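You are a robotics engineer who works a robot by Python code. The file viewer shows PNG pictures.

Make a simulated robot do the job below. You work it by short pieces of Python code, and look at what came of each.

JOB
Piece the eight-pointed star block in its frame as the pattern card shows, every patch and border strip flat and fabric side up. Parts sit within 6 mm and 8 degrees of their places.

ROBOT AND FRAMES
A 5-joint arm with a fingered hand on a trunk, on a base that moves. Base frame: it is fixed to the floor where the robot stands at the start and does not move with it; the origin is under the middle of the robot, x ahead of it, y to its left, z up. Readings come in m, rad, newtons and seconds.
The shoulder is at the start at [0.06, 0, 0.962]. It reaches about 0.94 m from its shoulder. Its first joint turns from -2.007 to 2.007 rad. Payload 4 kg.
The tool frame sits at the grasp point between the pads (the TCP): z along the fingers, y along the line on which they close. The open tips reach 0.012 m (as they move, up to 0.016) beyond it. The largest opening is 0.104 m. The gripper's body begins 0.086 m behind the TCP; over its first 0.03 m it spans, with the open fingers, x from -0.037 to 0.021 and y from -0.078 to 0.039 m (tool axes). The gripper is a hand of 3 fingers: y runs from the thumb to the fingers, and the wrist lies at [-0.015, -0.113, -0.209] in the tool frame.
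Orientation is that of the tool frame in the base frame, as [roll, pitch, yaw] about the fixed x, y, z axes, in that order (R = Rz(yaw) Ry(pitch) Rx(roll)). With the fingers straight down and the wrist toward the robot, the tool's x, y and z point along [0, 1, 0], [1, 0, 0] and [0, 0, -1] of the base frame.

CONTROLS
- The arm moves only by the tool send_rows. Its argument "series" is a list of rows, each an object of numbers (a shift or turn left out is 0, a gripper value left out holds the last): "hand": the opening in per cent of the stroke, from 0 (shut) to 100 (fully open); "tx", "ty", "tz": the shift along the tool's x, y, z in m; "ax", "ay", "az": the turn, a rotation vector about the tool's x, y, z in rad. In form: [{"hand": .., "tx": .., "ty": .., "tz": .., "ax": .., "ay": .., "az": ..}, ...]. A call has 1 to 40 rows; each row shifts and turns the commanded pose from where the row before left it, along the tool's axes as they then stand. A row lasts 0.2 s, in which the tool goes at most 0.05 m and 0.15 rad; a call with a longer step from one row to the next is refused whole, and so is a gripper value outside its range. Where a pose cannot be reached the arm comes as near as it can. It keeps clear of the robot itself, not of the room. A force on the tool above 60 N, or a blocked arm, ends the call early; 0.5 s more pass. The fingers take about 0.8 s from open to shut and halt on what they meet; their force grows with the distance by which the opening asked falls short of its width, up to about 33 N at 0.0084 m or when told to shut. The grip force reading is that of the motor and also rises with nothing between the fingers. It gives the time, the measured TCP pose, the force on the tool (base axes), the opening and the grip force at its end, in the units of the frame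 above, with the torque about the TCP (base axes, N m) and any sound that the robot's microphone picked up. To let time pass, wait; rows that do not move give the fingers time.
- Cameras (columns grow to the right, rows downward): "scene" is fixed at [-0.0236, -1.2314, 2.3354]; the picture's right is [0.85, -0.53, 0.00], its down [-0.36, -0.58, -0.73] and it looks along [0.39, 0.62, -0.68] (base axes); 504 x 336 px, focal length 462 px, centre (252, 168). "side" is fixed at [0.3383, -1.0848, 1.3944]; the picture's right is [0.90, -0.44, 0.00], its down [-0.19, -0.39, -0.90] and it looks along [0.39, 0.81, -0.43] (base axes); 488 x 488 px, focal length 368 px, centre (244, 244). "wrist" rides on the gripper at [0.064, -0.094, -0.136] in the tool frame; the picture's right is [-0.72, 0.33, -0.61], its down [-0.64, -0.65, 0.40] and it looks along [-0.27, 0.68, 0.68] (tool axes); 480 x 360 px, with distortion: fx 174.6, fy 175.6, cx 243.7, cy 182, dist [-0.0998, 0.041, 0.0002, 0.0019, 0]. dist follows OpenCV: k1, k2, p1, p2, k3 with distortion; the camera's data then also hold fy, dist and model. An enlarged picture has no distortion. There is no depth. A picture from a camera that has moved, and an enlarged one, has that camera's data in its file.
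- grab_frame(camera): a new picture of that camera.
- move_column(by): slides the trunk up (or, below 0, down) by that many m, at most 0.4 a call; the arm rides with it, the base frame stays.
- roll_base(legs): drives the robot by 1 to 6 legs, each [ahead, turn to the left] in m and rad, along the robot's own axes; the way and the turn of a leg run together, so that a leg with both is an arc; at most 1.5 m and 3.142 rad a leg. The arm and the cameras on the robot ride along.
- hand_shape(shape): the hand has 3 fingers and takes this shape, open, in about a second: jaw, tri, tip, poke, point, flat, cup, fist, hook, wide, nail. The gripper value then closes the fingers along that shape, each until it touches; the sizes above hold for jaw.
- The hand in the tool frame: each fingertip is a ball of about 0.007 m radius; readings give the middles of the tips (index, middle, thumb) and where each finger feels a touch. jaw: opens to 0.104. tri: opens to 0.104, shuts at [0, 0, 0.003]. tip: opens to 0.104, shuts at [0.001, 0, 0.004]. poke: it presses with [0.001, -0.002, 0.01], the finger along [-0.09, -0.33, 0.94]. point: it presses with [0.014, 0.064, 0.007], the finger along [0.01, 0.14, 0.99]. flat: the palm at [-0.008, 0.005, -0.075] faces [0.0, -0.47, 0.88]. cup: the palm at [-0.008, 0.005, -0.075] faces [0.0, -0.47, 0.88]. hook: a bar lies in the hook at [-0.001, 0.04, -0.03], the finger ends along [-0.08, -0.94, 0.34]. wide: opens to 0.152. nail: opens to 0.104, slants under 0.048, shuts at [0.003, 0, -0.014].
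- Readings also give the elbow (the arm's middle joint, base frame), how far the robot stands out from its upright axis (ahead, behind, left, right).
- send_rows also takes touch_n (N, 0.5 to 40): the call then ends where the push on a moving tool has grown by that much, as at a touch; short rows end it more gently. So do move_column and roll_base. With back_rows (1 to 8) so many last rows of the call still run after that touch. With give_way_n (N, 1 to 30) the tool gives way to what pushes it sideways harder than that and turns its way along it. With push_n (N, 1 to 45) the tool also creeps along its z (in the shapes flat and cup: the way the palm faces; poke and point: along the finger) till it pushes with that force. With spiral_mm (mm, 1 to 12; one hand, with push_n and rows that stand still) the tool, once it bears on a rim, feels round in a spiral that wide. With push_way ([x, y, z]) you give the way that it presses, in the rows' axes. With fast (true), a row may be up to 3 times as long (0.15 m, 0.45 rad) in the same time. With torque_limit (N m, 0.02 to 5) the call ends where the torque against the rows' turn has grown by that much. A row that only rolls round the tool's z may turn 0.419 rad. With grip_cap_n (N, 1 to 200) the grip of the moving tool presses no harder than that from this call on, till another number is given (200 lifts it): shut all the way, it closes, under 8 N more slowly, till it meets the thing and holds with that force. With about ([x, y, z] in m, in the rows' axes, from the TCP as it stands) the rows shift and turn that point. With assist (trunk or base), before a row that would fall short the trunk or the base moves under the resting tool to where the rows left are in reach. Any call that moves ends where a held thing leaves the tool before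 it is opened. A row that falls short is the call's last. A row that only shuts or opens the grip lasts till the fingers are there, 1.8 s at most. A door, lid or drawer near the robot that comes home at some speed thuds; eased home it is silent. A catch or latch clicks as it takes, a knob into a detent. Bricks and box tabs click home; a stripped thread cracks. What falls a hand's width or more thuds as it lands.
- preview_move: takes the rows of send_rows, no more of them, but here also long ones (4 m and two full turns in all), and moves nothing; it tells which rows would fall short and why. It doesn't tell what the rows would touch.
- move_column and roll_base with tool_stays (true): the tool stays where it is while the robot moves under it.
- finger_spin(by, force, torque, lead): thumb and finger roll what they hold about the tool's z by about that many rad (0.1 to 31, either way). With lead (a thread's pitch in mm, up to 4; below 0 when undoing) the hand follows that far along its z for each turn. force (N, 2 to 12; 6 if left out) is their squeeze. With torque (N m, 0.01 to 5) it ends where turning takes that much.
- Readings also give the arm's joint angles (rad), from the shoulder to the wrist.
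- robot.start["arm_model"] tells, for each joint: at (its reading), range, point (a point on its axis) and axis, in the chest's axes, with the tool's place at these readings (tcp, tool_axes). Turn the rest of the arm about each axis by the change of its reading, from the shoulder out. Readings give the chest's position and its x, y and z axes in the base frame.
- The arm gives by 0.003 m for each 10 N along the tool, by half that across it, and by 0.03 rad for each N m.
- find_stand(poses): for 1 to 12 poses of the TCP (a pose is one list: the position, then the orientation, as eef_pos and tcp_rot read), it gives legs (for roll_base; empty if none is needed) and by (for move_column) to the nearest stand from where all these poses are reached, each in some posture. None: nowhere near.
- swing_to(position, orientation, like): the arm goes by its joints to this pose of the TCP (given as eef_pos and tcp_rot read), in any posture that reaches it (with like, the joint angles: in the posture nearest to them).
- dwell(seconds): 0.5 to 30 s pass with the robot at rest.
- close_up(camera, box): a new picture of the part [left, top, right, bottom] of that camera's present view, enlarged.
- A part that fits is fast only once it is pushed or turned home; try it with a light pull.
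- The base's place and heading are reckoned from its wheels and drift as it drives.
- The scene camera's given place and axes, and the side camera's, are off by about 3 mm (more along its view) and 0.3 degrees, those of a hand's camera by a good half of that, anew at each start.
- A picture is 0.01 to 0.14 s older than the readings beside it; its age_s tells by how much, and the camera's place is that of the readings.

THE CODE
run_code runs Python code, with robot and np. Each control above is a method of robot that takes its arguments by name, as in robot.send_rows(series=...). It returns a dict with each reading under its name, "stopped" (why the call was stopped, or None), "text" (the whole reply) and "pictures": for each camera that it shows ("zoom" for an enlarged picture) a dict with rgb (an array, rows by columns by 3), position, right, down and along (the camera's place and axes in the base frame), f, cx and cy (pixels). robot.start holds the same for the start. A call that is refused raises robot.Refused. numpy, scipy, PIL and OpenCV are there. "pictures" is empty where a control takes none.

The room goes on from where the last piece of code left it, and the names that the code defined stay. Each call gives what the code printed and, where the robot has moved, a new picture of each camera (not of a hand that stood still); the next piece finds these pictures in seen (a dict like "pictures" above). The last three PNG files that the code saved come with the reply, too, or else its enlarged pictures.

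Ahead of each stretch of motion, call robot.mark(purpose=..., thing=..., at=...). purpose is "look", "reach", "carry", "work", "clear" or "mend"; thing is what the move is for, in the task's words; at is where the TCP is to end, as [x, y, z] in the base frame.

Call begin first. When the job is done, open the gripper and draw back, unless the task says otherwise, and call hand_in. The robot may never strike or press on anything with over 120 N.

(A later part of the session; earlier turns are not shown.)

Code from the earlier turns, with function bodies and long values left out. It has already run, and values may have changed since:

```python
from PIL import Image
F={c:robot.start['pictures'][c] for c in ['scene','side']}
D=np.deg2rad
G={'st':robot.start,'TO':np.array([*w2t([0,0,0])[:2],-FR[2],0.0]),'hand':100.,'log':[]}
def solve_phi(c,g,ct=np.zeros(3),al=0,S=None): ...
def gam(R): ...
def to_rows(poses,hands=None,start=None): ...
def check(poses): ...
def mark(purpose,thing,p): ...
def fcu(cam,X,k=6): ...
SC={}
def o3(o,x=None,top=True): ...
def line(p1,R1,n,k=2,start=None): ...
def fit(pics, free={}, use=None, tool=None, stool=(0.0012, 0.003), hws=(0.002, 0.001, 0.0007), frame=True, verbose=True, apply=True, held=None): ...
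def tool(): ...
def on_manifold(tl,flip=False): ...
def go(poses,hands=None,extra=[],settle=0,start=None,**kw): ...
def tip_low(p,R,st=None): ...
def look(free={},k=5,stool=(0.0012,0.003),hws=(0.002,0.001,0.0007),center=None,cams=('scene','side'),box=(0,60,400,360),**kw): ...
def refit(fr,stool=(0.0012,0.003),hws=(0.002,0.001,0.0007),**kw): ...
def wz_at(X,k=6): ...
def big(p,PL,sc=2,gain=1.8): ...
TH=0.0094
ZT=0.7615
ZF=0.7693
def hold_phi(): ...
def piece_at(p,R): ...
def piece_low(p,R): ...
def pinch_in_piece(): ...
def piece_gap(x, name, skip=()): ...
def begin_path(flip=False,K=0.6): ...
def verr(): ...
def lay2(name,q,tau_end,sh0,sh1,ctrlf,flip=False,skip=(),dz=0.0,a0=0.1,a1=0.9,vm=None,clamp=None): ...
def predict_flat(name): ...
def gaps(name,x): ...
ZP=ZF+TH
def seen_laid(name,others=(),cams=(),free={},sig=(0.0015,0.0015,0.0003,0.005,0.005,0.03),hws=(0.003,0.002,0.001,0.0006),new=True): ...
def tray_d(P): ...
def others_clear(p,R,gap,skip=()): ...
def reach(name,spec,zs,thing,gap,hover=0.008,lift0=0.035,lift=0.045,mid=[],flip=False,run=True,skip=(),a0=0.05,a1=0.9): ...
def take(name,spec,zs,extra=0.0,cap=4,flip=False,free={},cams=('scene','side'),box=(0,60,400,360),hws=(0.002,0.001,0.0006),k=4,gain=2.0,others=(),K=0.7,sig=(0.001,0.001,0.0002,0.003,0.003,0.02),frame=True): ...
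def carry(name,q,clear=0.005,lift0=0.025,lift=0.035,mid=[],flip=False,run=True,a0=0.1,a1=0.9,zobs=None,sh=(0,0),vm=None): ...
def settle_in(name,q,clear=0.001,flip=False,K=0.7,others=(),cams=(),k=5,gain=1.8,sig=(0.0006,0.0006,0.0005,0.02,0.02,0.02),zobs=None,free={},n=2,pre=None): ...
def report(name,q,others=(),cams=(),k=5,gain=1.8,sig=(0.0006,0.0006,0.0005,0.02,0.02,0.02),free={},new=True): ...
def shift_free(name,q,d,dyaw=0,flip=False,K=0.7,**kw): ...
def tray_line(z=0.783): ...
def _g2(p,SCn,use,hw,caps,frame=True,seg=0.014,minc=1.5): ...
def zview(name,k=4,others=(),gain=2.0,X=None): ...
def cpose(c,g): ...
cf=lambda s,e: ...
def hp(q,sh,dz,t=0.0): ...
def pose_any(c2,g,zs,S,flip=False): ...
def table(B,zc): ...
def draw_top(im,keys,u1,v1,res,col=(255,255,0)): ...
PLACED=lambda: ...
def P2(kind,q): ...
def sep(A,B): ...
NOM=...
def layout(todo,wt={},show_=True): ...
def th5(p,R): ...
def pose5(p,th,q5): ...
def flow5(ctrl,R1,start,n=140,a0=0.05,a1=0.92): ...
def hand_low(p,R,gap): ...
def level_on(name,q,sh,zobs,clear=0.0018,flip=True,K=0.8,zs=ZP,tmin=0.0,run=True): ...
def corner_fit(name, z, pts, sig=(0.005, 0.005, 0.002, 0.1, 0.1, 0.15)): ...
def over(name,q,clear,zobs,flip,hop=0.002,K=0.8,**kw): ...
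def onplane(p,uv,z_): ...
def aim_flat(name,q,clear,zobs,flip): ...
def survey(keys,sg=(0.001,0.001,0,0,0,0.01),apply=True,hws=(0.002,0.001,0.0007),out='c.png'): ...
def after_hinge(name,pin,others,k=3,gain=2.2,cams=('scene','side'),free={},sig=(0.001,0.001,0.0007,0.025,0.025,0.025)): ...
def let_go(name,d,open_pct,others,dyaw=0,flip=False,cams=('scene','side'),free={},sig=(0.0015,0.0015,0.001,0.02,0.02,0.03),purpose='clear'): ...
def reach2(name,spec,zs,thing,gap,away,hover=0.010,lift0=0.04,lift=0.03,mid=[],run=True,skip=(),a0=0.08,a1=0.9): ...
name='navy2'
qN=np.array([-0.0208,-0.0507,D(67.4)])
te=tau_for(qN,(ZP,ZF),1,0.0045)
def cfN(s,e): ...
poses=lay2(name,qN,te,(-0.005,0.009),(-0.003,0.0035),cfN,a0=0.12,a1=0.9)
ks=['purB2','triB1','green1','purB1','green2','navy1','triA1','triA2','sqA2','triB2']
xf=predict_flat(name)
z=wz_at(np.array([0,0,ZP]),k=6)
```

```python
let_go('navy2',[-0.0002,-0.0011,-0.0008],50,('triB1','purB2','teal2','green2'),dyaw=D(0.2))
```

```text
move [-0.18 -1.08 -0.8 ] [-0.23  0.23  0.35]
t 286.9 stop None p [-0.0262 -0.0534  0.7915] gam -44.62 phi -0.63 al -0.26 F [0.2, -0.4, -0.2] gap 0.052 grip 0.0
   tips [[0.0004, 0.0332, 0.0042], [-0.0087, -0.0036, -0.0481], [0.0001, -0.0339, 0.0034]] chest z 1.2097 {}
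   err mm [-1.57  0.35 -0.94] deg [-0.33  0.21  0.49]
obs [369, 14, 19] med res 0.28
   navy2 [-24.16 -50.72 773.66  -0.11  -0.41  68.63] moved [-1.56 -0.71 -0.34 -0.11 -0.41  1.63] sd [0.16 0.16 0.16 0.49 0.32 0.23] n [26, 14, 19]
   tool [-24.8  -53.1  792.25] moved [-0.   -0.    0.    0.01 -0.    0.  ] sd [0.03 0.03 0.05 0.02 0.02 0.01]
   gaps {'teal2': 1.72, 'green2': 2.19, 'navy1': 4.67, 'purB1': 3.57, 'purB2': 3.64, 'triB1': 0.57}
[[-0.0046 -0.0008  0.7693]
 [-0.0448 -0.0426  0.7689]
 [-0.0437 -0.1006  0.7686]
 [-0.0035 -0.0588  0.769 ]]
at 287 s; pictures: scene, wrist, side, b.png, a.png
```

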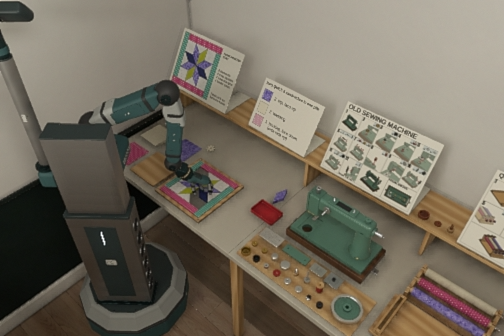

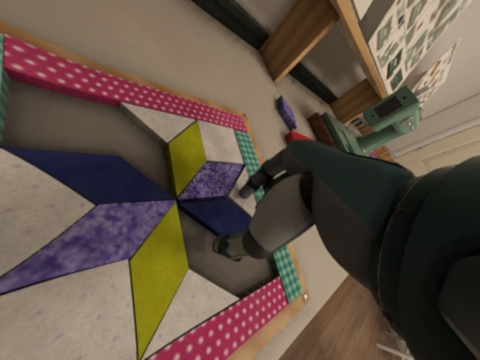

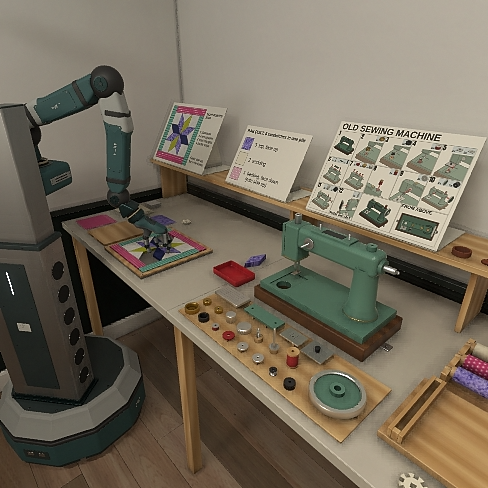

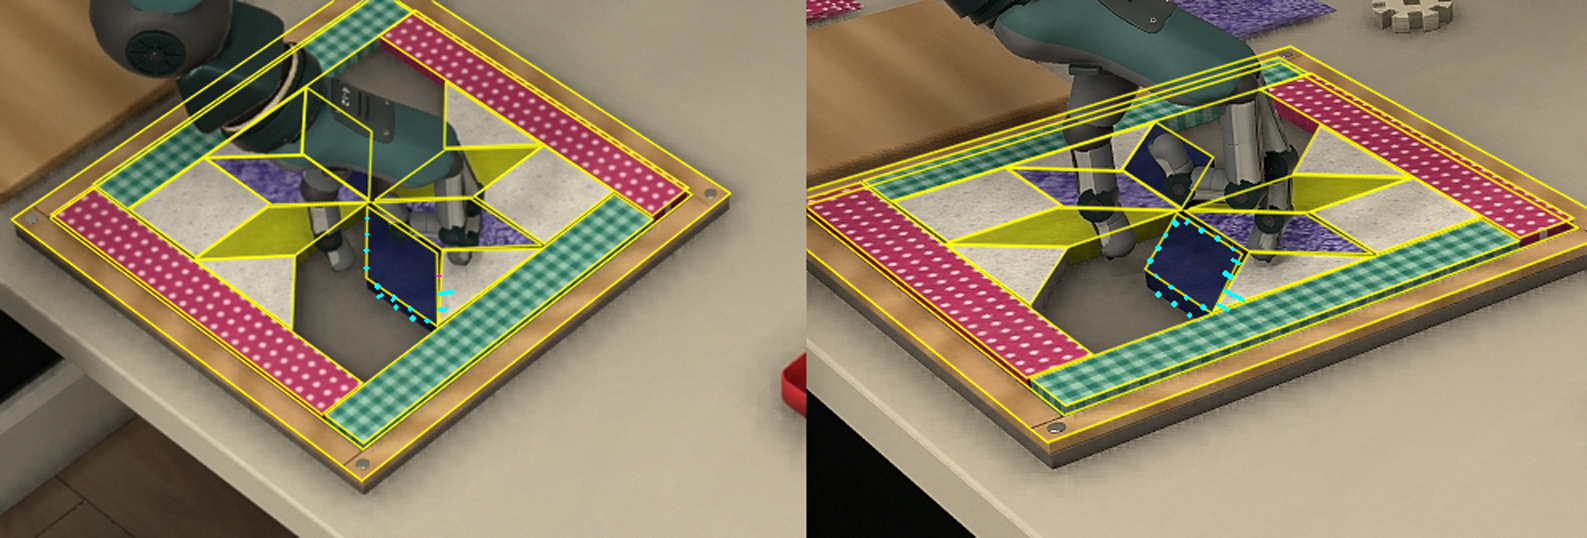

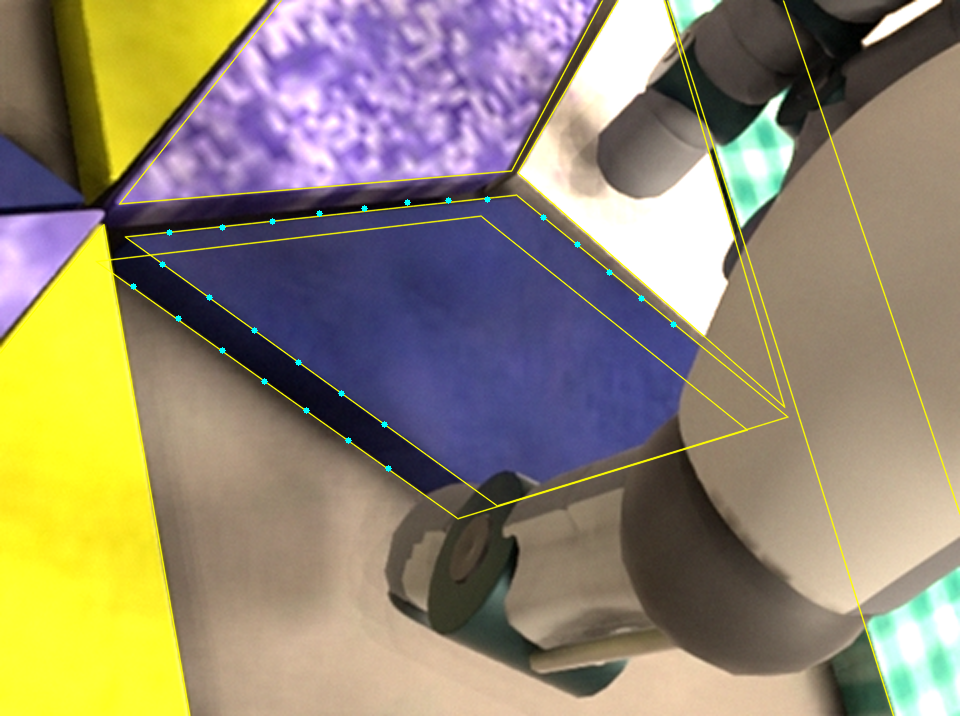

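```python
name='navy2';SC[name]['x'][2:5]=[ZF+TH/2,0,0];x=SC[name]['x'];TB=np.array([0.0003,-0.0339,0.0033]);p,R=tool();g=gam(R)
Pn=o3(SC[name]);vpush=-0.0495;ue=np.interp(vpush,[Pn[2,1],Pn[1,1]],[Pn[2,0],Pn[1,0]]);print(ue)
zc=ZF+0.0112;cB=np.array([ue-0.0078,vpush,zc]);cA=cB+[-0.003,0.0005,0];c0=cA+[-0.0005,0.006,0.005];cC=cB+[0.0046,-0.0008,0]
W0=solve_phi(c0,g,TB,D(-6))[:2];A,B,C=[solve_phi(c,g,TB,D(-9))[:2] for c in(cA,cB,cC)]
s0=begin_path(False,0.8);poses=line(*W0,2,start=s0)+[A,B]+line(*C,2,start=B);assert check(poses)
for x_ in poses: print(np.round(x_[0]+x_[1]@TB,4),np.round(tip_low(*x_),4),others_clear(*x_,0.052,(name,)))
mark('work','navy diamond patch',C[0]);go(poses,settle=1,touch_n=3)
SC[name]['x'][:2]+=[0.0038,-0.0005];SC[name]['x'][5]-=D(1);SC['triB1']['x'][:2]+=[0.002,-0.0005];SC['triB1']['x'][5]+=D(1);G['fine']=('navy2','triB1','purB2')
seen_laid(name,('triB1','purB2','teal2','green2','sqA1'),cams=('scene','side'),free={'triB1':[0.0015,0.001,0,0,0,0.02],'purB2':[0.001,0.0007,0,0,0,0.01]},sig=(0.0015,0.001,0,0,0,0.02),hws=(0.002,0.001,0.0006));verr()
```

```text
-0.04465614453849986
n 6 bad [] q_end [ 1.5328  1.0931  2.2741 -1.0295 -0.0579] wrist dist 0.353 0.36
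[-0.0523 -0.036   0.7872] [0.7829 0.7792] (0.0031, 'triB1')
[-0.056  -0.043   0.7855] [0.7846 0.7775] (0.0049, 'triB1')
[-0.0555 -0.049   0.7805] [0.7831 0.7725] (0.0034, 'triB1')
[-0.0525 -0.0495  0.7805] [0.7831 0.7725] (0.0034, 'triB1')
[-0.0502 -0.0499  0.7805] [0.7831 0.7725] (0.0034, 'triB1')
[-0.0479 -0.0503  0.7805] [0.7831 0.7725] (0.0034, 'triB1')
t 289.0 stop None p [-0.0274 -0.0739  0.7896] gam -44.13 phi -2.73 al -9.19 F [0.0, 0.0, -0.7] gap 0.052 grip 0.2
   tips [[0.0004, 0.0332, 0.0042], [-0.0089, -0.0033, -0.0479], [0.0001, -0.0351, 0.0035]] chest z 1.2097 {}
   err mm [-3.01 -0.38  0.53] deg [-0.36  0.07  0.2 ]
obs [372, 22, 35] med res 0.28
   navy2 [-22.6  -50.86 774.     0.     0.    68.14] moved [-2.24  0.37  0.    0.    0.    0.5 ] sd [0.14 0.21 0.   0.   0.   0.21] n [29, 10, 16]
   triB1 [ -0.85 -87.32 774.     0.     0.    88.97] moved [-1.94  0.33  0.    0.    0.   -0.67] sd [0.16 0.1  0.   0.   0.   0.27] n [24, 10, 12]
   purB2 [ 20.34 -49.17 774.    -0.01   0.01 113.19] moved [-0.11  0.97  0.    0.    0.    0.04] sd [0.14 0.17 0.   0.   0.   0.18] n [32, 2, 7]
   tool [-25.99 -73.2  790.37] moved [ 0.01  0.    0.01  0.    0.   -0.  ] sd [0.04 0.04 0.05 0.02 0.02 0.02]
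   gaps {'teal2': 1.78, 'green1': 4.67, 'green2': 2.48, 'navy1': 2.63, 'purB1': 2.32, 'purB2': 1.93, 'triB1': 0.16}
   vision-aim [-1.59  0.27  1.3 ] [-0.12  0.02  0.1 ]
at 289 s; pictures: scene, wrist, side, b.png, a.png
```

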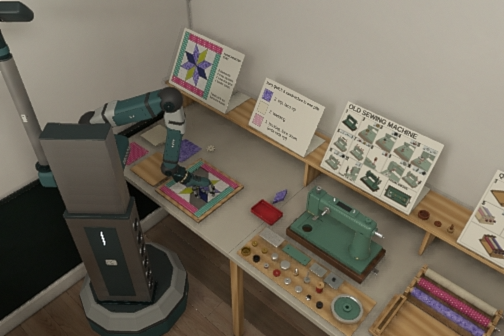

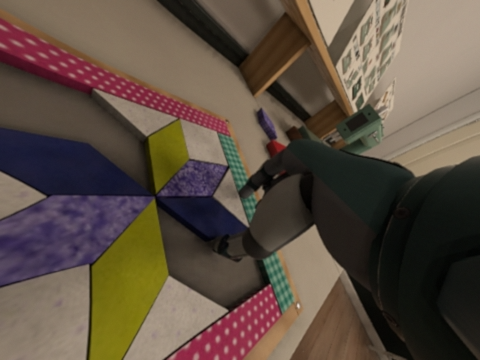

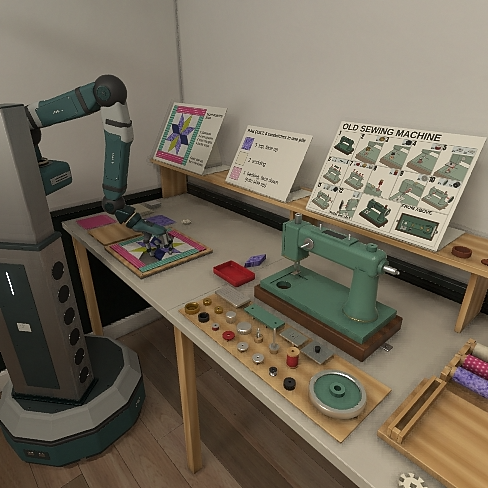

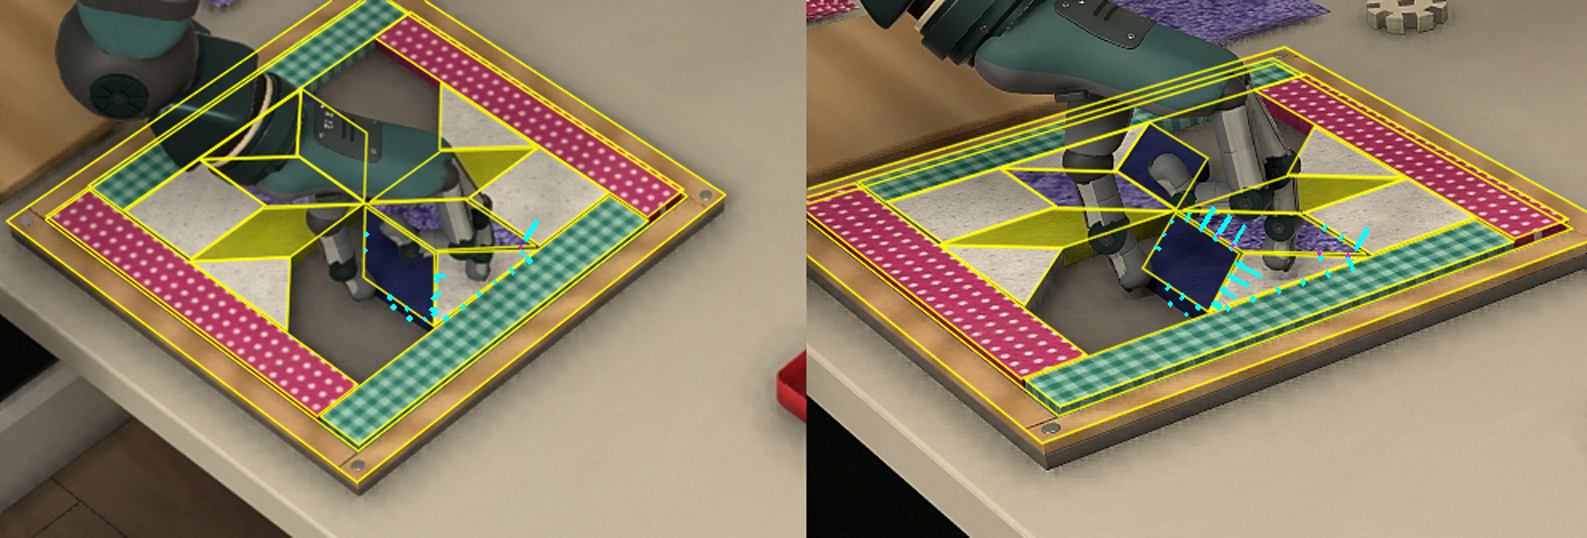

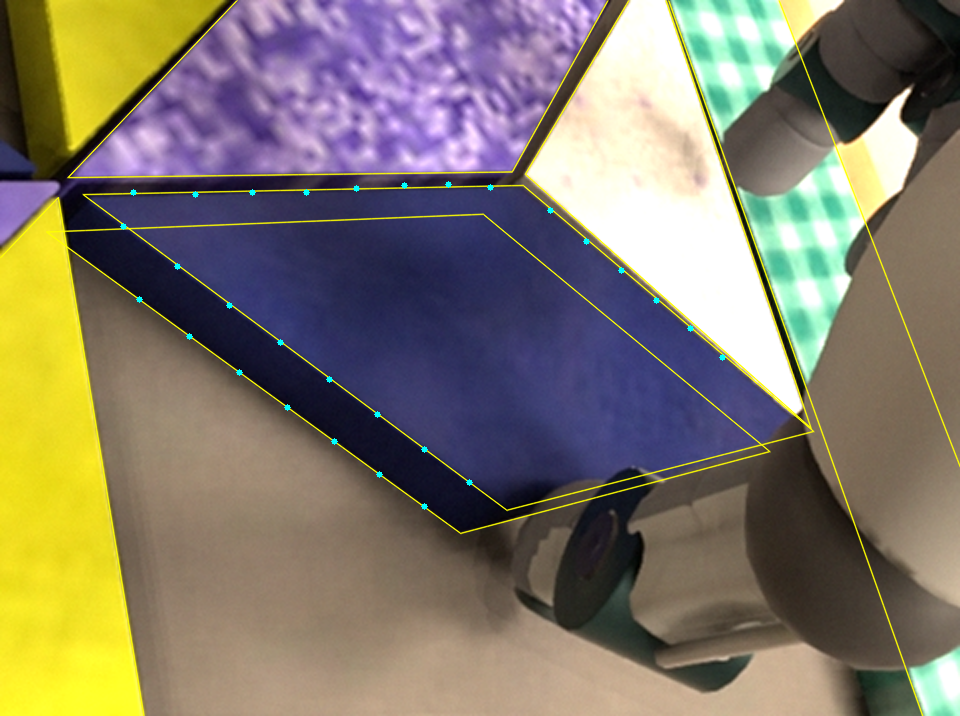

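```python
s0=begin_path(False,1.0);e=on_manifold((s0[0]+[0.0030,-0.0008,-0.0008],s0[1]));mark('work','navy diamond patch',e[0]);go(line(*e,2,start=s0),settle=1,touch_n=3)
SC[name]['x'][:2]+=[0.0022,-0.0005];SC[name]['x'][5]-=D(0.5);SC['triB1']['x'][:2]+=[0.0015,-0.0005];SC['triB1']['x'][5]+=D(0.7)
seen_laid(name,('triB1','purB2','teal2','green2','sqA1'),cams=('scene','side'),free={'triB1':[0.0015,0.001,0,0,0,0.02],'purB2':[0.001,0.0007,0,0,0,0.01]},sig=(0.0015,0.001,0,0,0,0.02),hws=(0.002,0.001,0.0006));verr()
LY=layout({k:NOM[k] for k in['purF','purN','sqF','sqN']},wt={'sqF':1.15,'sqN':1.15})
```

```text
t 289.7 stop None p [-0.0252 -0.074   0.7884] gam -44.05 phi -2.55 al -9.02 F [0.8, -0.5, 0.0] gap 0.052 grip 0.0
   tips [[0.0004, 0.0332, 0.0042], [-0.0089, -0.0033, -0.0479], [0.0001, -0.0351, 0.0035]] chest z 1.2097 {}
   err mm [-2.17  0.03 -1.17] deg [0.   0.05 0.11]
obs [374, 22, 30] med res 0.27
   navy2 [-19.68 -51.41 774.     0.     0.    67.8 ] moved [ 0.72 -0.05  0.    0.    0.    0.16] sd [0.1  0.14 0.   0.   0.   0.15] n [30, 10, 14]
   triB1 [  0.42 -87.7  774.     0.     0.    90.57] moved [-0.23  0.12  0.    0.    0.    0.9 ] sd [0.16 0.11 0.   0.   0.   0.27] n [21, 10, 11]
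   purB2 [ 21.2  -49.4  774.    -0.01   0.01 113.05] moved [ 0.86 -0.23  0.    0.    0.   -0.14] sd [0.15 0.18 0.   0.   0.   0.15] n [32, 2, 5]
   tool [-23.21 -74.46 789.2 ] moved [ 0.04  0.02  0.02 -0.01  0.01 -0.01] sd [0.03 0.04 0.05 0.02 0.02 0.02]
   gaps {'teal2': 1.35, 'green1': 1.98, 'green2': 4.71, 'navy1': 3.47, 'purB1': 2.8, 'purB2': -0.3, 'triB1': -0.02}
   vision-aim [-0.22 -0.45 -0.37] [ 0.08 -0.06 -0.01]
purF [49.98 21.21 22.22] {'green1': 1.4, 'navy1': 1.4, 'purB1': 1.4, 'purB2': 1.1, 'triB2': 1.2, 'purN': 1.7, 'sqF': 1.1}
purN [ -50.75  -21.1  -157.65] {'purF': 1.7, 'pink2': 2.3, 'green1': 2.5, 'green2': 1.7, 'triA1': 1.4, 'navy2': 2.1, 'purB1': 1.2, 'purB2': 1.5, 'sqN': 1.2}
sqF [71.42 71.83 -0.2 ] {'purF': 1.1, 'teal1': 1.0, 'pink1': 1.8, 'triA2': 2.3, 'navy1': 1.4, 'triB2': 1.3}
sqN [-71.51 -71.96   0.01] {'purN': 1.2, 'teal2': 1.2, 'pink2': 1.9, 'navy2': 2.2, 'triB1': 2.0}
at 290 s; pictures: scene, wrist, side, b.png, a.png
```

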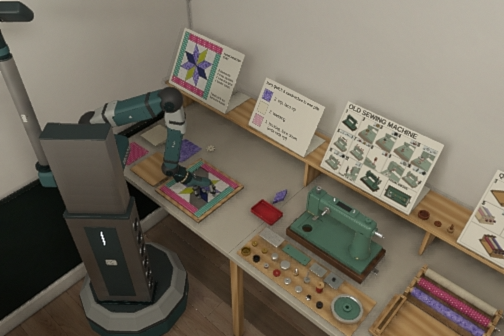

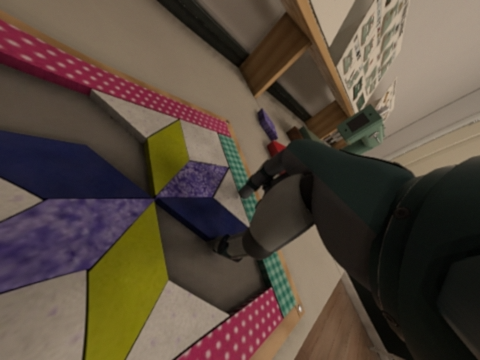

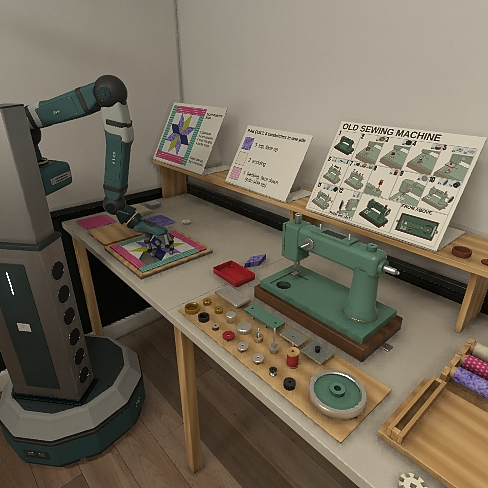

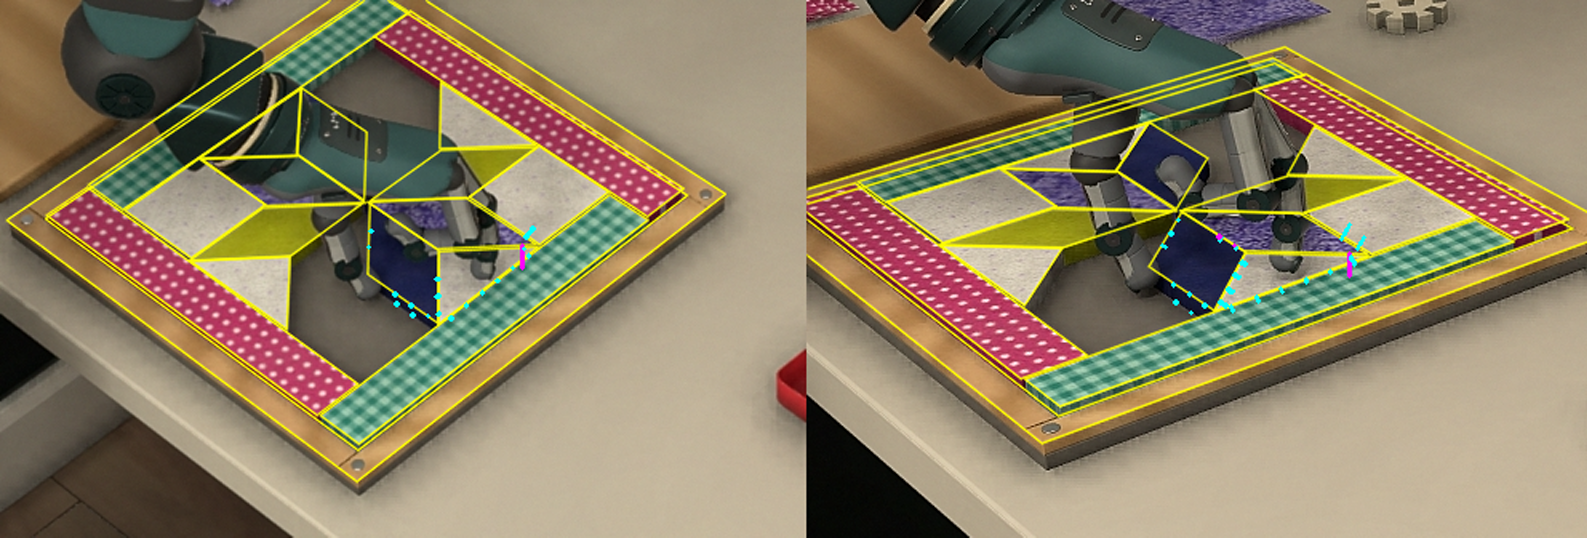

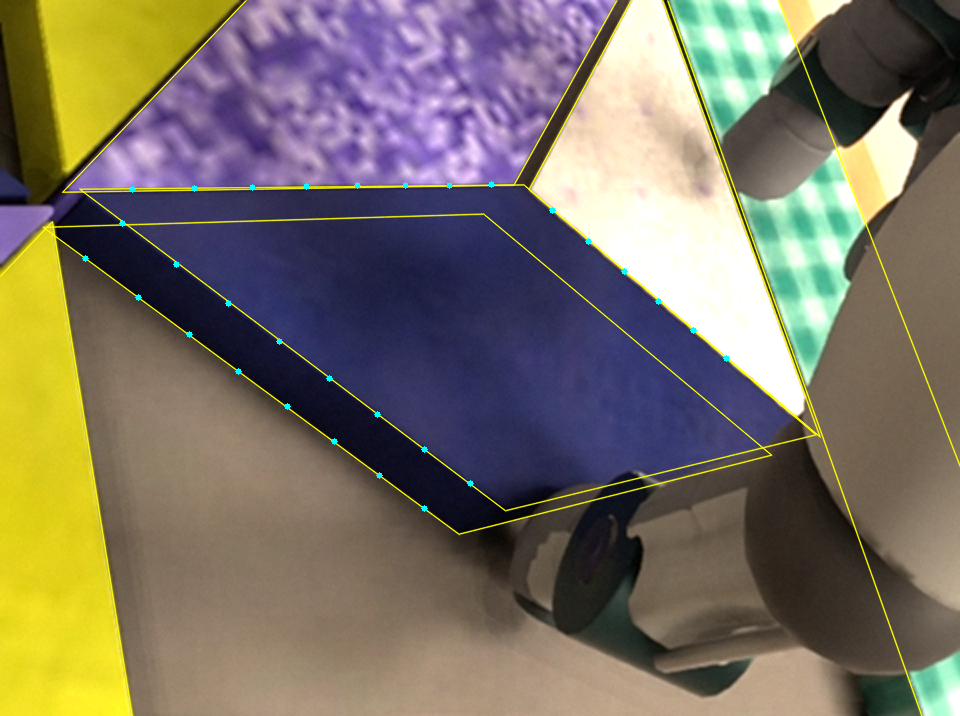

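```python
PU=(np.zeros(2),D(-67.5));G['fine']=('purA1',)
Pn=[fcu(cm,SC['purA1']['x'][:3],6) for cm in F];fit(Pn,free={'purA1':[0.002,0.002,0,0,0,0.03]},hws=(0.003,0.002,0.001,0.0007))
poses=reach2('purA1',PU,ZT+TH,'purple diamond patch',0.052,np.array([-0.003,0.0]),hover=0.013,lift0=0.045,lift=0.03,run=False)
print(robot.preview_move(series=to_rows(poses,start=G['start']))['text'])
```

```text
obs [19, 23] med res 0.16
   purA1 [ 212.65 -320.1   775.6     0.      0.      1.06] moved [ 0.09  0.    0.    0.    0.   -0.15] sd [0.32 0.11 0.   0.   0.   0.27] n [19, 23]
n 14 bad [] q_end [1.5464 1.4885 0.804  0.161  0.4108] wrist dist 0.351 0.668
phi 14.7 clear [0.1275 0.1036 0.1065 0.1437 0.0928 0.0968] tray 0.0348 pieces (0.0005, 'navy2') first rows [array([-2.2, -0.4,  8.1]), array([ 3.3, -6.9, 25.3])]
every row is in reach
fingertips at the last pose, as now bent (base frame): [[0.902, -0.084, 0.792], [0.862, -0.07, 0.84], [0.858, -0.032, 0.793]]
at 290 s; pictures: scene, wrist, side, 2021_zoom.png, 2022_zoom.png
```

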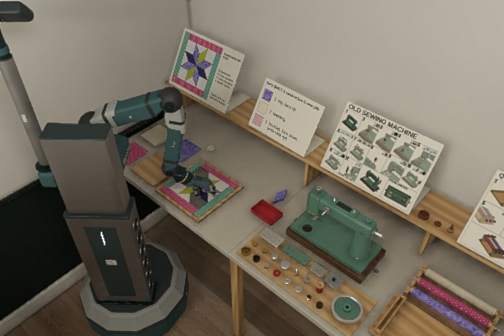

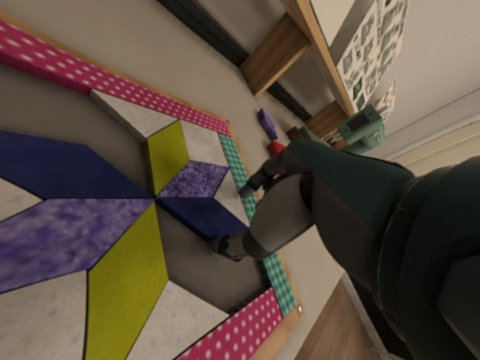

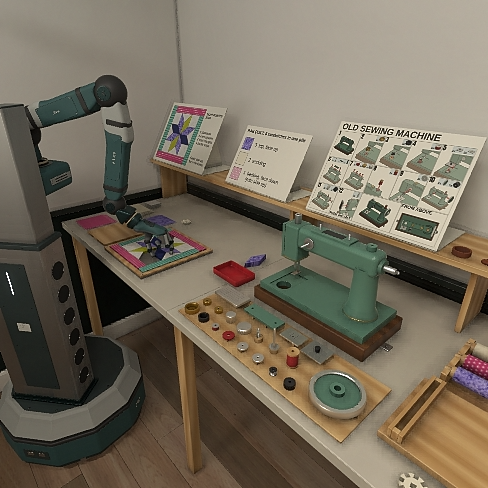

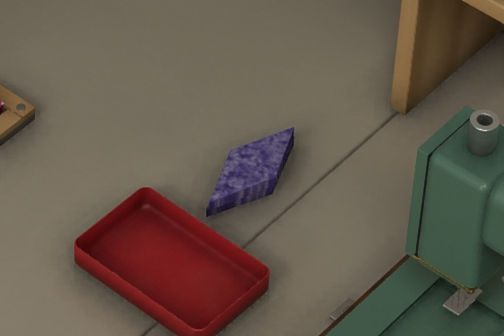

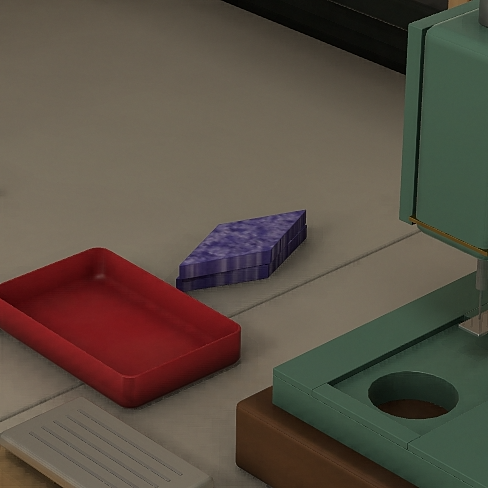

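```python
reach2('purA1',PU,ZT+TH,'purple diamond patch',0.052,np.array([-0.004,0.0]),hover=0.013,lift0=0.045,lift=0.03)
look(free={'purA1':[0.001,0.001,0.0002,0.002,0.002,0.01]},stool=(0.003,0.003,0.002,0.003,0.003,0.005),center=SC['purA1']['x'][:3],box=(0,0,400,360),hws=(0.005,0.003,0.0015,0.0007));verr()
zview('purA1',k=3,gain=2.0,others=('purA2',))
```

```text
n 14 bad [] q_end [1.5464 1.4885 0.804  0.161  0.4108] wrist dist 0.35 0.668
phi 14.7 clear [0.1275 0.1036 0.1065 0.1437 0.0928 0.0968] tray 0.0348 pieces (0.0005, 'navy2') first rows [array([-3.1, -0.4,  7.8]), array([ 2.1, -6.8, 25.2])]
t 292.9 stop None p [ 0.2114 -0.3206  0.796 ] gam -66.18 phi 14.44 al -0.03 F [0.1, -0.3, -0.1] gap 0.052 grip 0.1
   tips [[0.0004, 0.0332, 0.0042], [-0.0089, -0.0033, -0.0479], [0.0001, -0.0351, 0.0035]] chest z 1.2097 {}
   err mm [-0.22 -0.16  0.55] deg [-0.13  0.22  0.26]
obs [31, 12, 17] med res 0.16
   purA1 [ 212.43 -320.24  775.65   -0.01    0.01    1.07] moved [-0.22 -0.14  0.05 -0.01  0.01  0.01] sd [0.39 0.19 0.15 0.11 0.11 0.29] n [25, 12, 17]
   tool [ 211.16 -320.35  795.87] moved [-0.24  0.25 -0.13 -0.   -0.02 -0.09] sd [0.66 0.77 1.21 0.17 0.17 0.25]
   vision-aim [-0.46  0.09  0.42] [-0.13  0.2   0.17]
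at 293 s; pictures: scene, wrist, side, b.png, a.png
```

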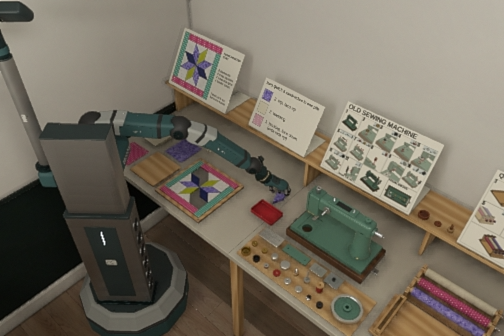

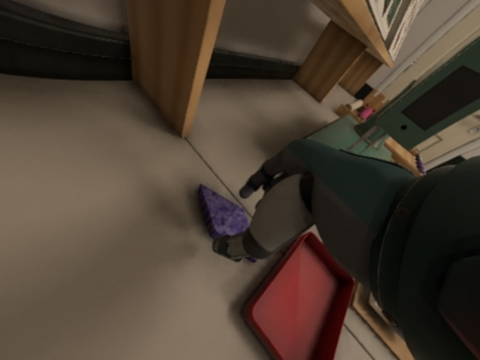

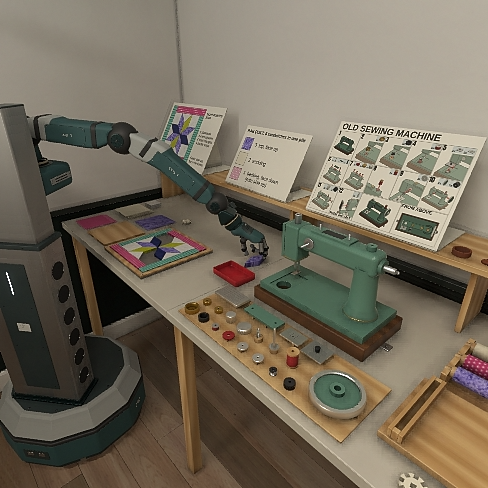

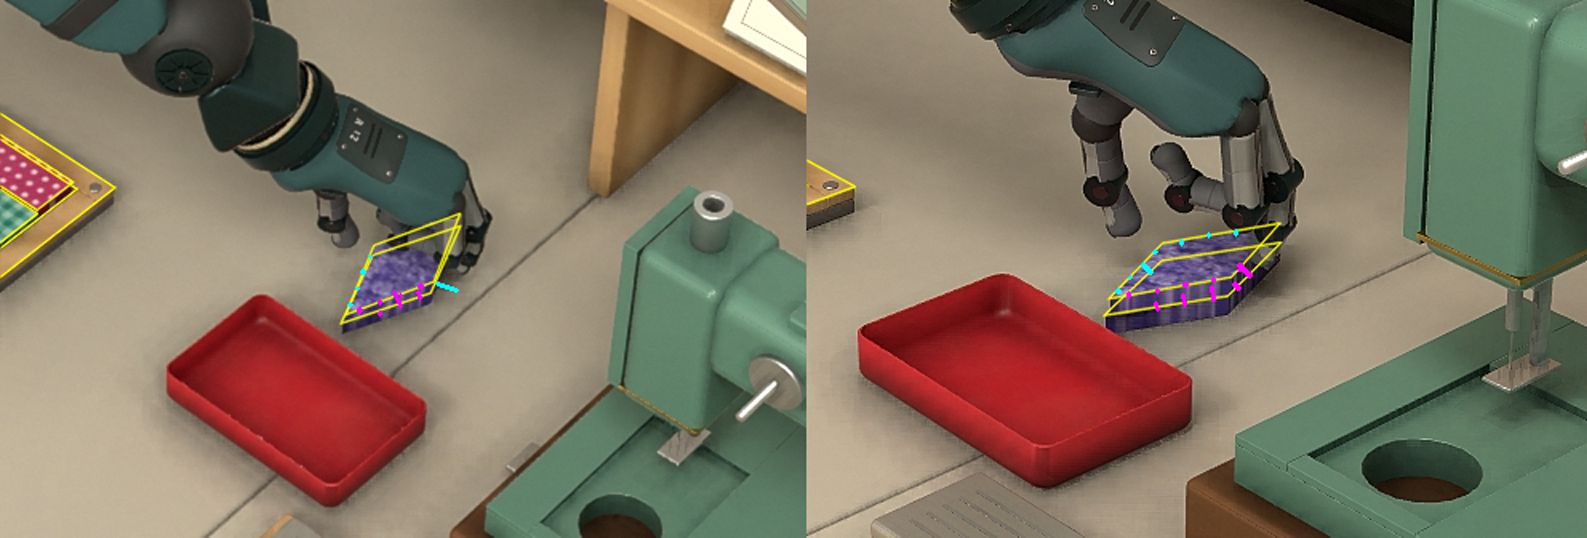

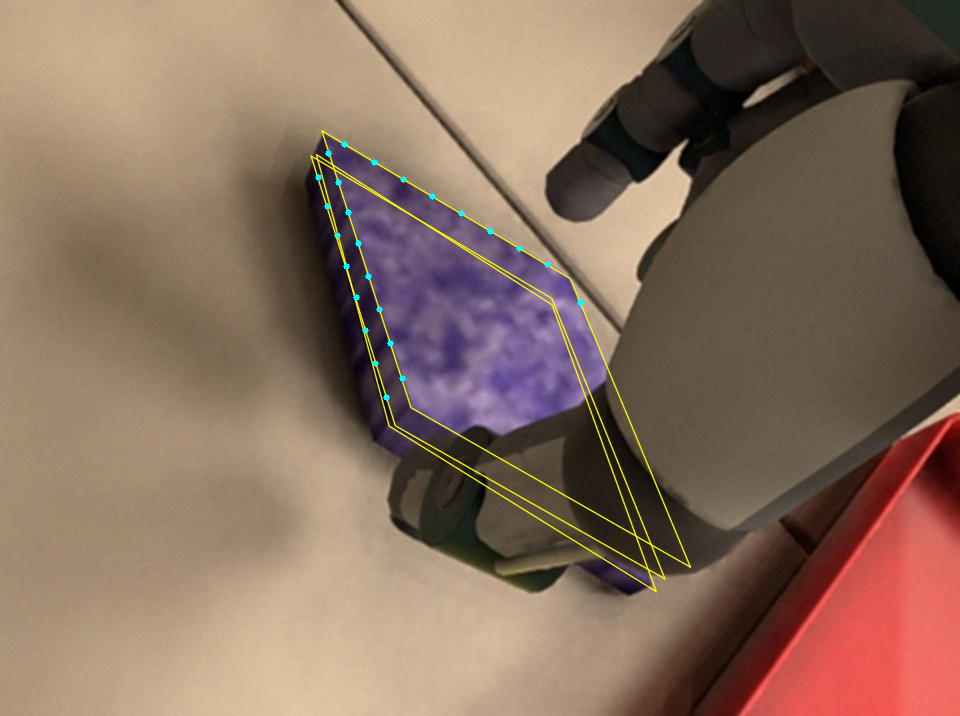

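```python
take('purA1',PU,ZT+TH,extra=0.0004,cap=4,box=(0,0,400,360),others=('purA2',),K=0.8)
refit({'purA1':[0.001,0.001,0.0002,0.003,0.003,0.02]},stool=(0.0015,0.002),hws=(0.001,0.0006),tool=tool());print(np.round(pinch_in_piece()[0]*1e3,1),hold_phi())
ob,cs=G['obs'],G['cams'];zview('purA1');PS=survey(['navy2','triB1','purB2','sqA1','green1'],apply=False);G['obs'],G['cams']=ob,cs
```

```text
t 294.9 stop None p [ 0.2112 -0.32    0.7833] gam -66.18 phi 14.44 al -0.03 F [0.3, -0.7, -0.2] gap 0.0373 grip 3.9
   tips [[0.0004, 0.0246, 0.0048], [-0.0089, -0.0031, -0.0509], [0.0, -0.0286, 0.0022]] chest z 1.2097 {'touch': [[0.0001, 0.0202, 0.0039], None, [-0.0003, -0.0221, 0.0034]]}
   err mm [-0.16  0.55  0.45] deg [-0.12  0.19  0.25]
obs [26, 9, 7] med res 0.21
   purA1 [ 211.34 -318.37  775.8    -0.03    0.05    0.93] moved [-0.58  0.7   0.15 -0.02  0.05 -0.14] sd [0.42 0.22 0.17 0.17 0.17 0.35] n [22, 9, 7]
   tool [ 211.04 -320.29  783.25] moved [ 0.02  0.26 -0.26  0.   -0.01 -0.02] sd [0.39 0.33 0.42 0.11 0.11 0.11]
   vision-aim [-0.36  0.28  0.4 ] [-0.12  0.18  0.21]
   in hand [-0.84 -1.64  7.47] hold_phi 14.5 tips above its bottom [0.8 2.3] pinch in piece [ 0.7 -1.6  3.7] -67.2
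obs [26, 9, 7] med res 0.14
   purA1 [ 211.21 -318.29  775.88   -0.05    0.08    1.12] moved [-0.13  0.08  0.08 -0.01  0.03  0.18] sd [0.5  0.24 0.18 0.17 0.17 0.39] n [22, 9, 7]
   tool [ 211.02 -320.32  782.99] moved [-0.02 -0.02 -0.25 -0.   -0.01 -0.02] sd [0.68 0.68 0.95 0.11 0.11 0.11]
[ 0.8 -1.7  3.4] 14.55075781153098
obs [81, 81] med res 0.26
   navy2 [-19.79 -51.79 774.     0.     0.    67.9 ] moved [-0.11 -0.38  0.    0.    0.    0.11] sd [0.11 0.2  0.   0.   0.   0.19] n [19, 19]
   triB1 [  0.33 -87.95 774.     0.     0.    90.59] moved [-0.08 -0.25  0.    0.    0.    0.02] sd [0.19 0.14 0.   0.   0.   0.3 ] n [14, 14]
   purB2 [ 22.42 -50.43 774.    -0.01   0.01 112.98] moved [ 1.22 -1.03  0.    0.    0.   -0.07] sd [0.22 0.44 0.   0.   0.   0.36] n [16, 16]
   sqA1 [ 72.38 -71.52 774.     0.     0.    -0.18] moved [-0.39 -0.62  0.    0.    0.   -0.19] sd [0.14 0.16 0.   0.   0.   0.33] n [16, 16]
   green1 [ 52.18 -21.53 774.     0.     0.   -22.51] moved [ 0.86 -0.15  0.    0.    0.    0.45] sd [0.37 0.18 0.   0.   0.   0.31] n [16, 16]
at 295 s; pictures: scene, wrist, side, b.png, a.png, c.png
```

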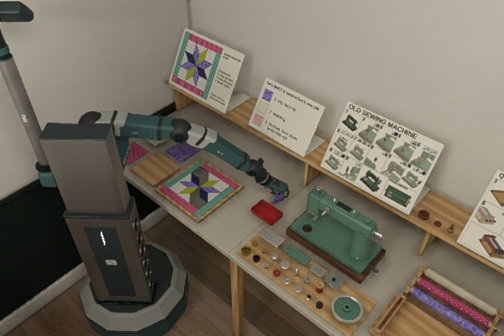

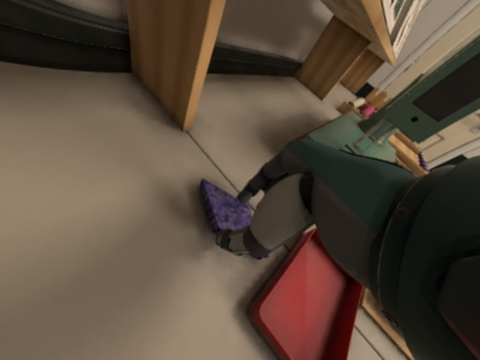

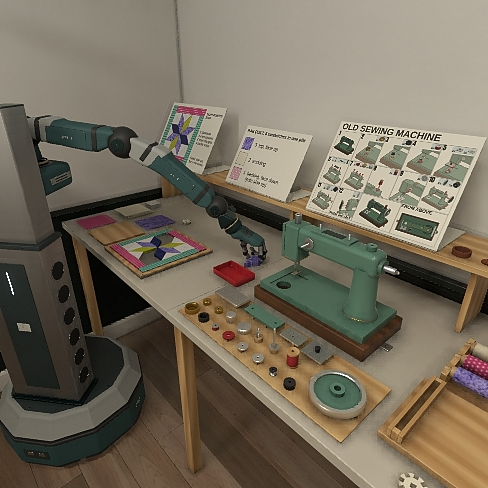

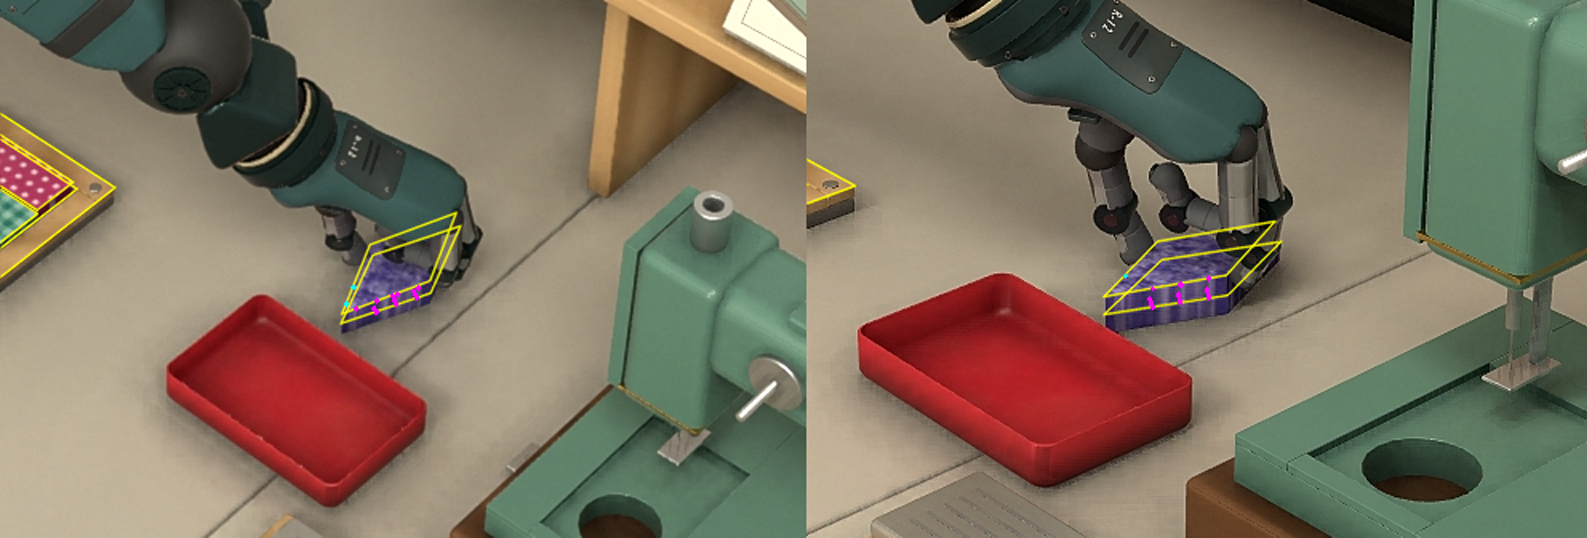

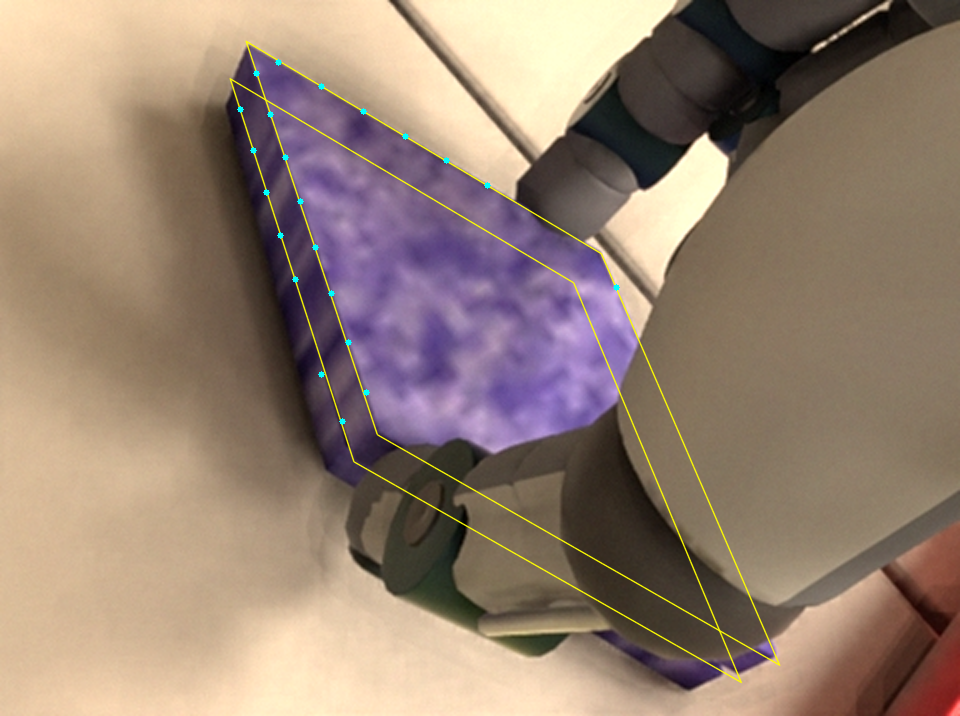

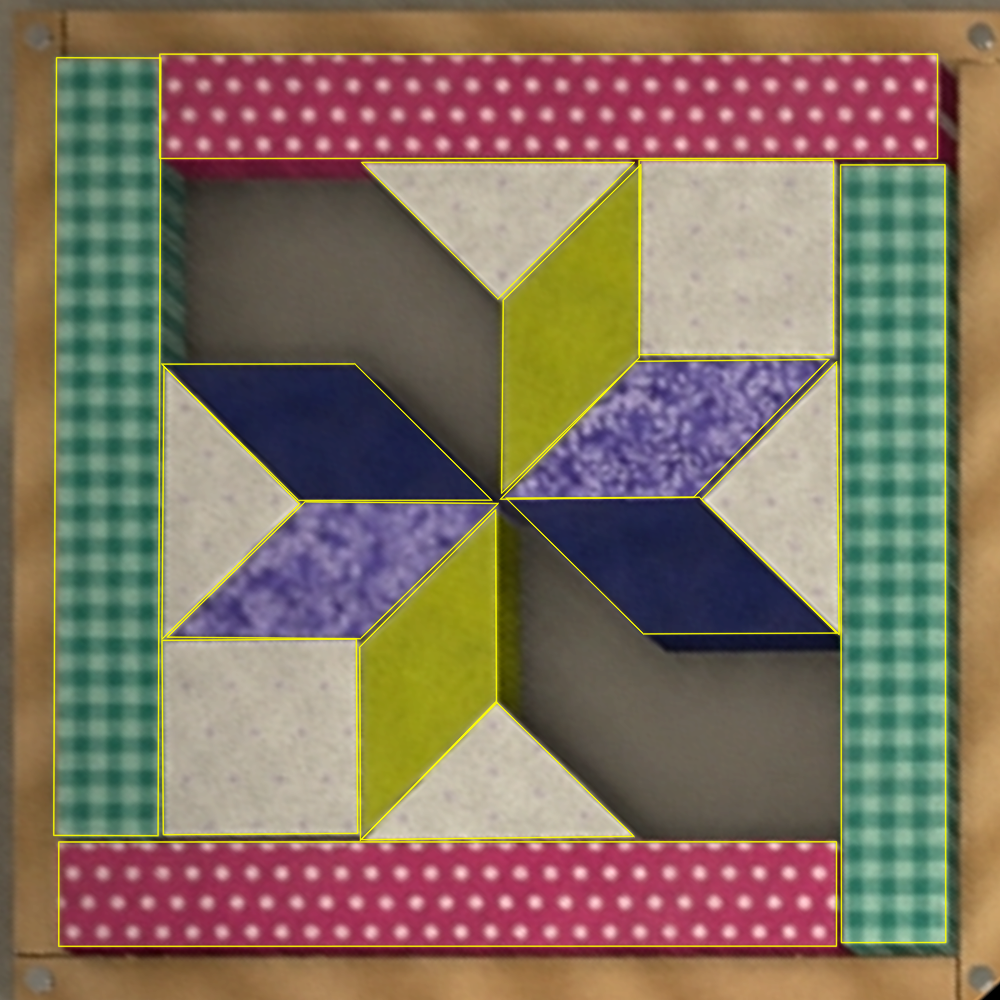

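```python
name='purA1';qP=LY['purN']+[0,0,np.pi]
def cfP(s,e):
    d=e-s;d[2]=0
    return [s+[0,0,0.03],s+[0,0,0.055]+d*0.12,e+[0,0,0.035]-d*0.12,e+[0,0,0.018]]
poses=lay2(name,qP,1.0,(-0.007,-0.005),(-0.007,-0.005),cfP,skip=('purA2',),dz=0.006,a0=0.1,a1=0.9)
print([(float(np.round(piece_low(*x)[:,2].min(),3)),float(np.round(piece_gap(piece_at(*x),name,('purA2',))[0],3))) for x in poses])
mark('carry',G['thing'],poses[-1][0]);go(poses,settle=1)
report(name,qP,others=('navy2','triA1','green2','purB2','purB1'),cams=('scene','side'),k=3,sig=(0.001,0.001,0.001,0.02,0.02,0.02));print(piece_gap(SC[name]['x'],name))
```

```text
tilt -14.1 gap on the way (np.float64(0.002377026812915632), 'navy2') on the arc (np.float64(0.0035036976467051175), 'navy2') room 0.0847
n 15 bad [] q_end [ 1.5062  1.0025  2.3979 -0.9049 -0.012 ] wrist dist 0.319 0.668
clear [0.1289 0.1046 0.1078 0.144  0.0941 0.0981] tips end [0.7872 0.7889]
[(0.78, 0.018), (0.797, 0.018), (0.811, 0.029), (0.817, 0.036), (0.818, 0.043), (0.818, 0.044), (0.816, 0.038), (0.814, 0.035), (0.811, 0.032), (0.807, 0.028), (0.803, 0.024), (0.797, 0.019), (0.79, 0.011), (0.78, 0.003), (0.775, 0.004)]
t 298.5 stop None p [-0.0531 -0.0244  0.7983] gam -45.14 phi -0.06 al 0.03 F [0.0, -0.4, 0.4] gap 0.0382 grip 3.9
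   tips [[0.0004, 0.0246, 0.0048], [-0.0088, -0.0031, -0.0549], [0.0, -0.0286, 0.0022]] chest z 1.2097 {'touch': [[-0.0002, 0.0204, 0.0042], None, [-0.0002, -0.0221, 0.0035]]}
   err mm [ 0.98  0.47 -0.72] deg [ 0.27 -0.23 -0.16]
obs [465, 9, 11] med res 0.27
   purA1 [-52.2  -23.34 790.92  -5.69  13.21  22.83] moved [ 0.39 -0.06 -0.09 -0.25 -0.11  0.79] sd [0.31 0.15 0.17 0.52 0.31 0.32] n [23, 9, 11]
   tool [-50.76 -23.99 798.13] moved [ 0.   -0.   -0.01  0.   -0.    0.  ] sd [0.03 0.03 0.05 0.02 0.02 0.01]
   reading-vision [-2.31 -0.45  0.17] in hand [-0.58 -1.47  7.21] change [0.24 0.32 0.08] [-0.27  0.   -0.82] hold_phi 14.5 
   tips low [0.7863 0.7881] piece low [0.7741 0.7842 0.7986 0.7885]
   vision-aim [ 3.3   0.93 -0.89] [ 0.46 -0.36 -0.33]
   would lie at [-54.08 -25.29  22.83] target [-50.75 -21.1   22.36] {'pink2': -0.87, 'triA1': 2.36, 'navy2': 1.87}
(np.float64(0.0018731293332050478), 'navy2')
at 299 s; pictures: scene, wrist, side, b.png, a.png
```

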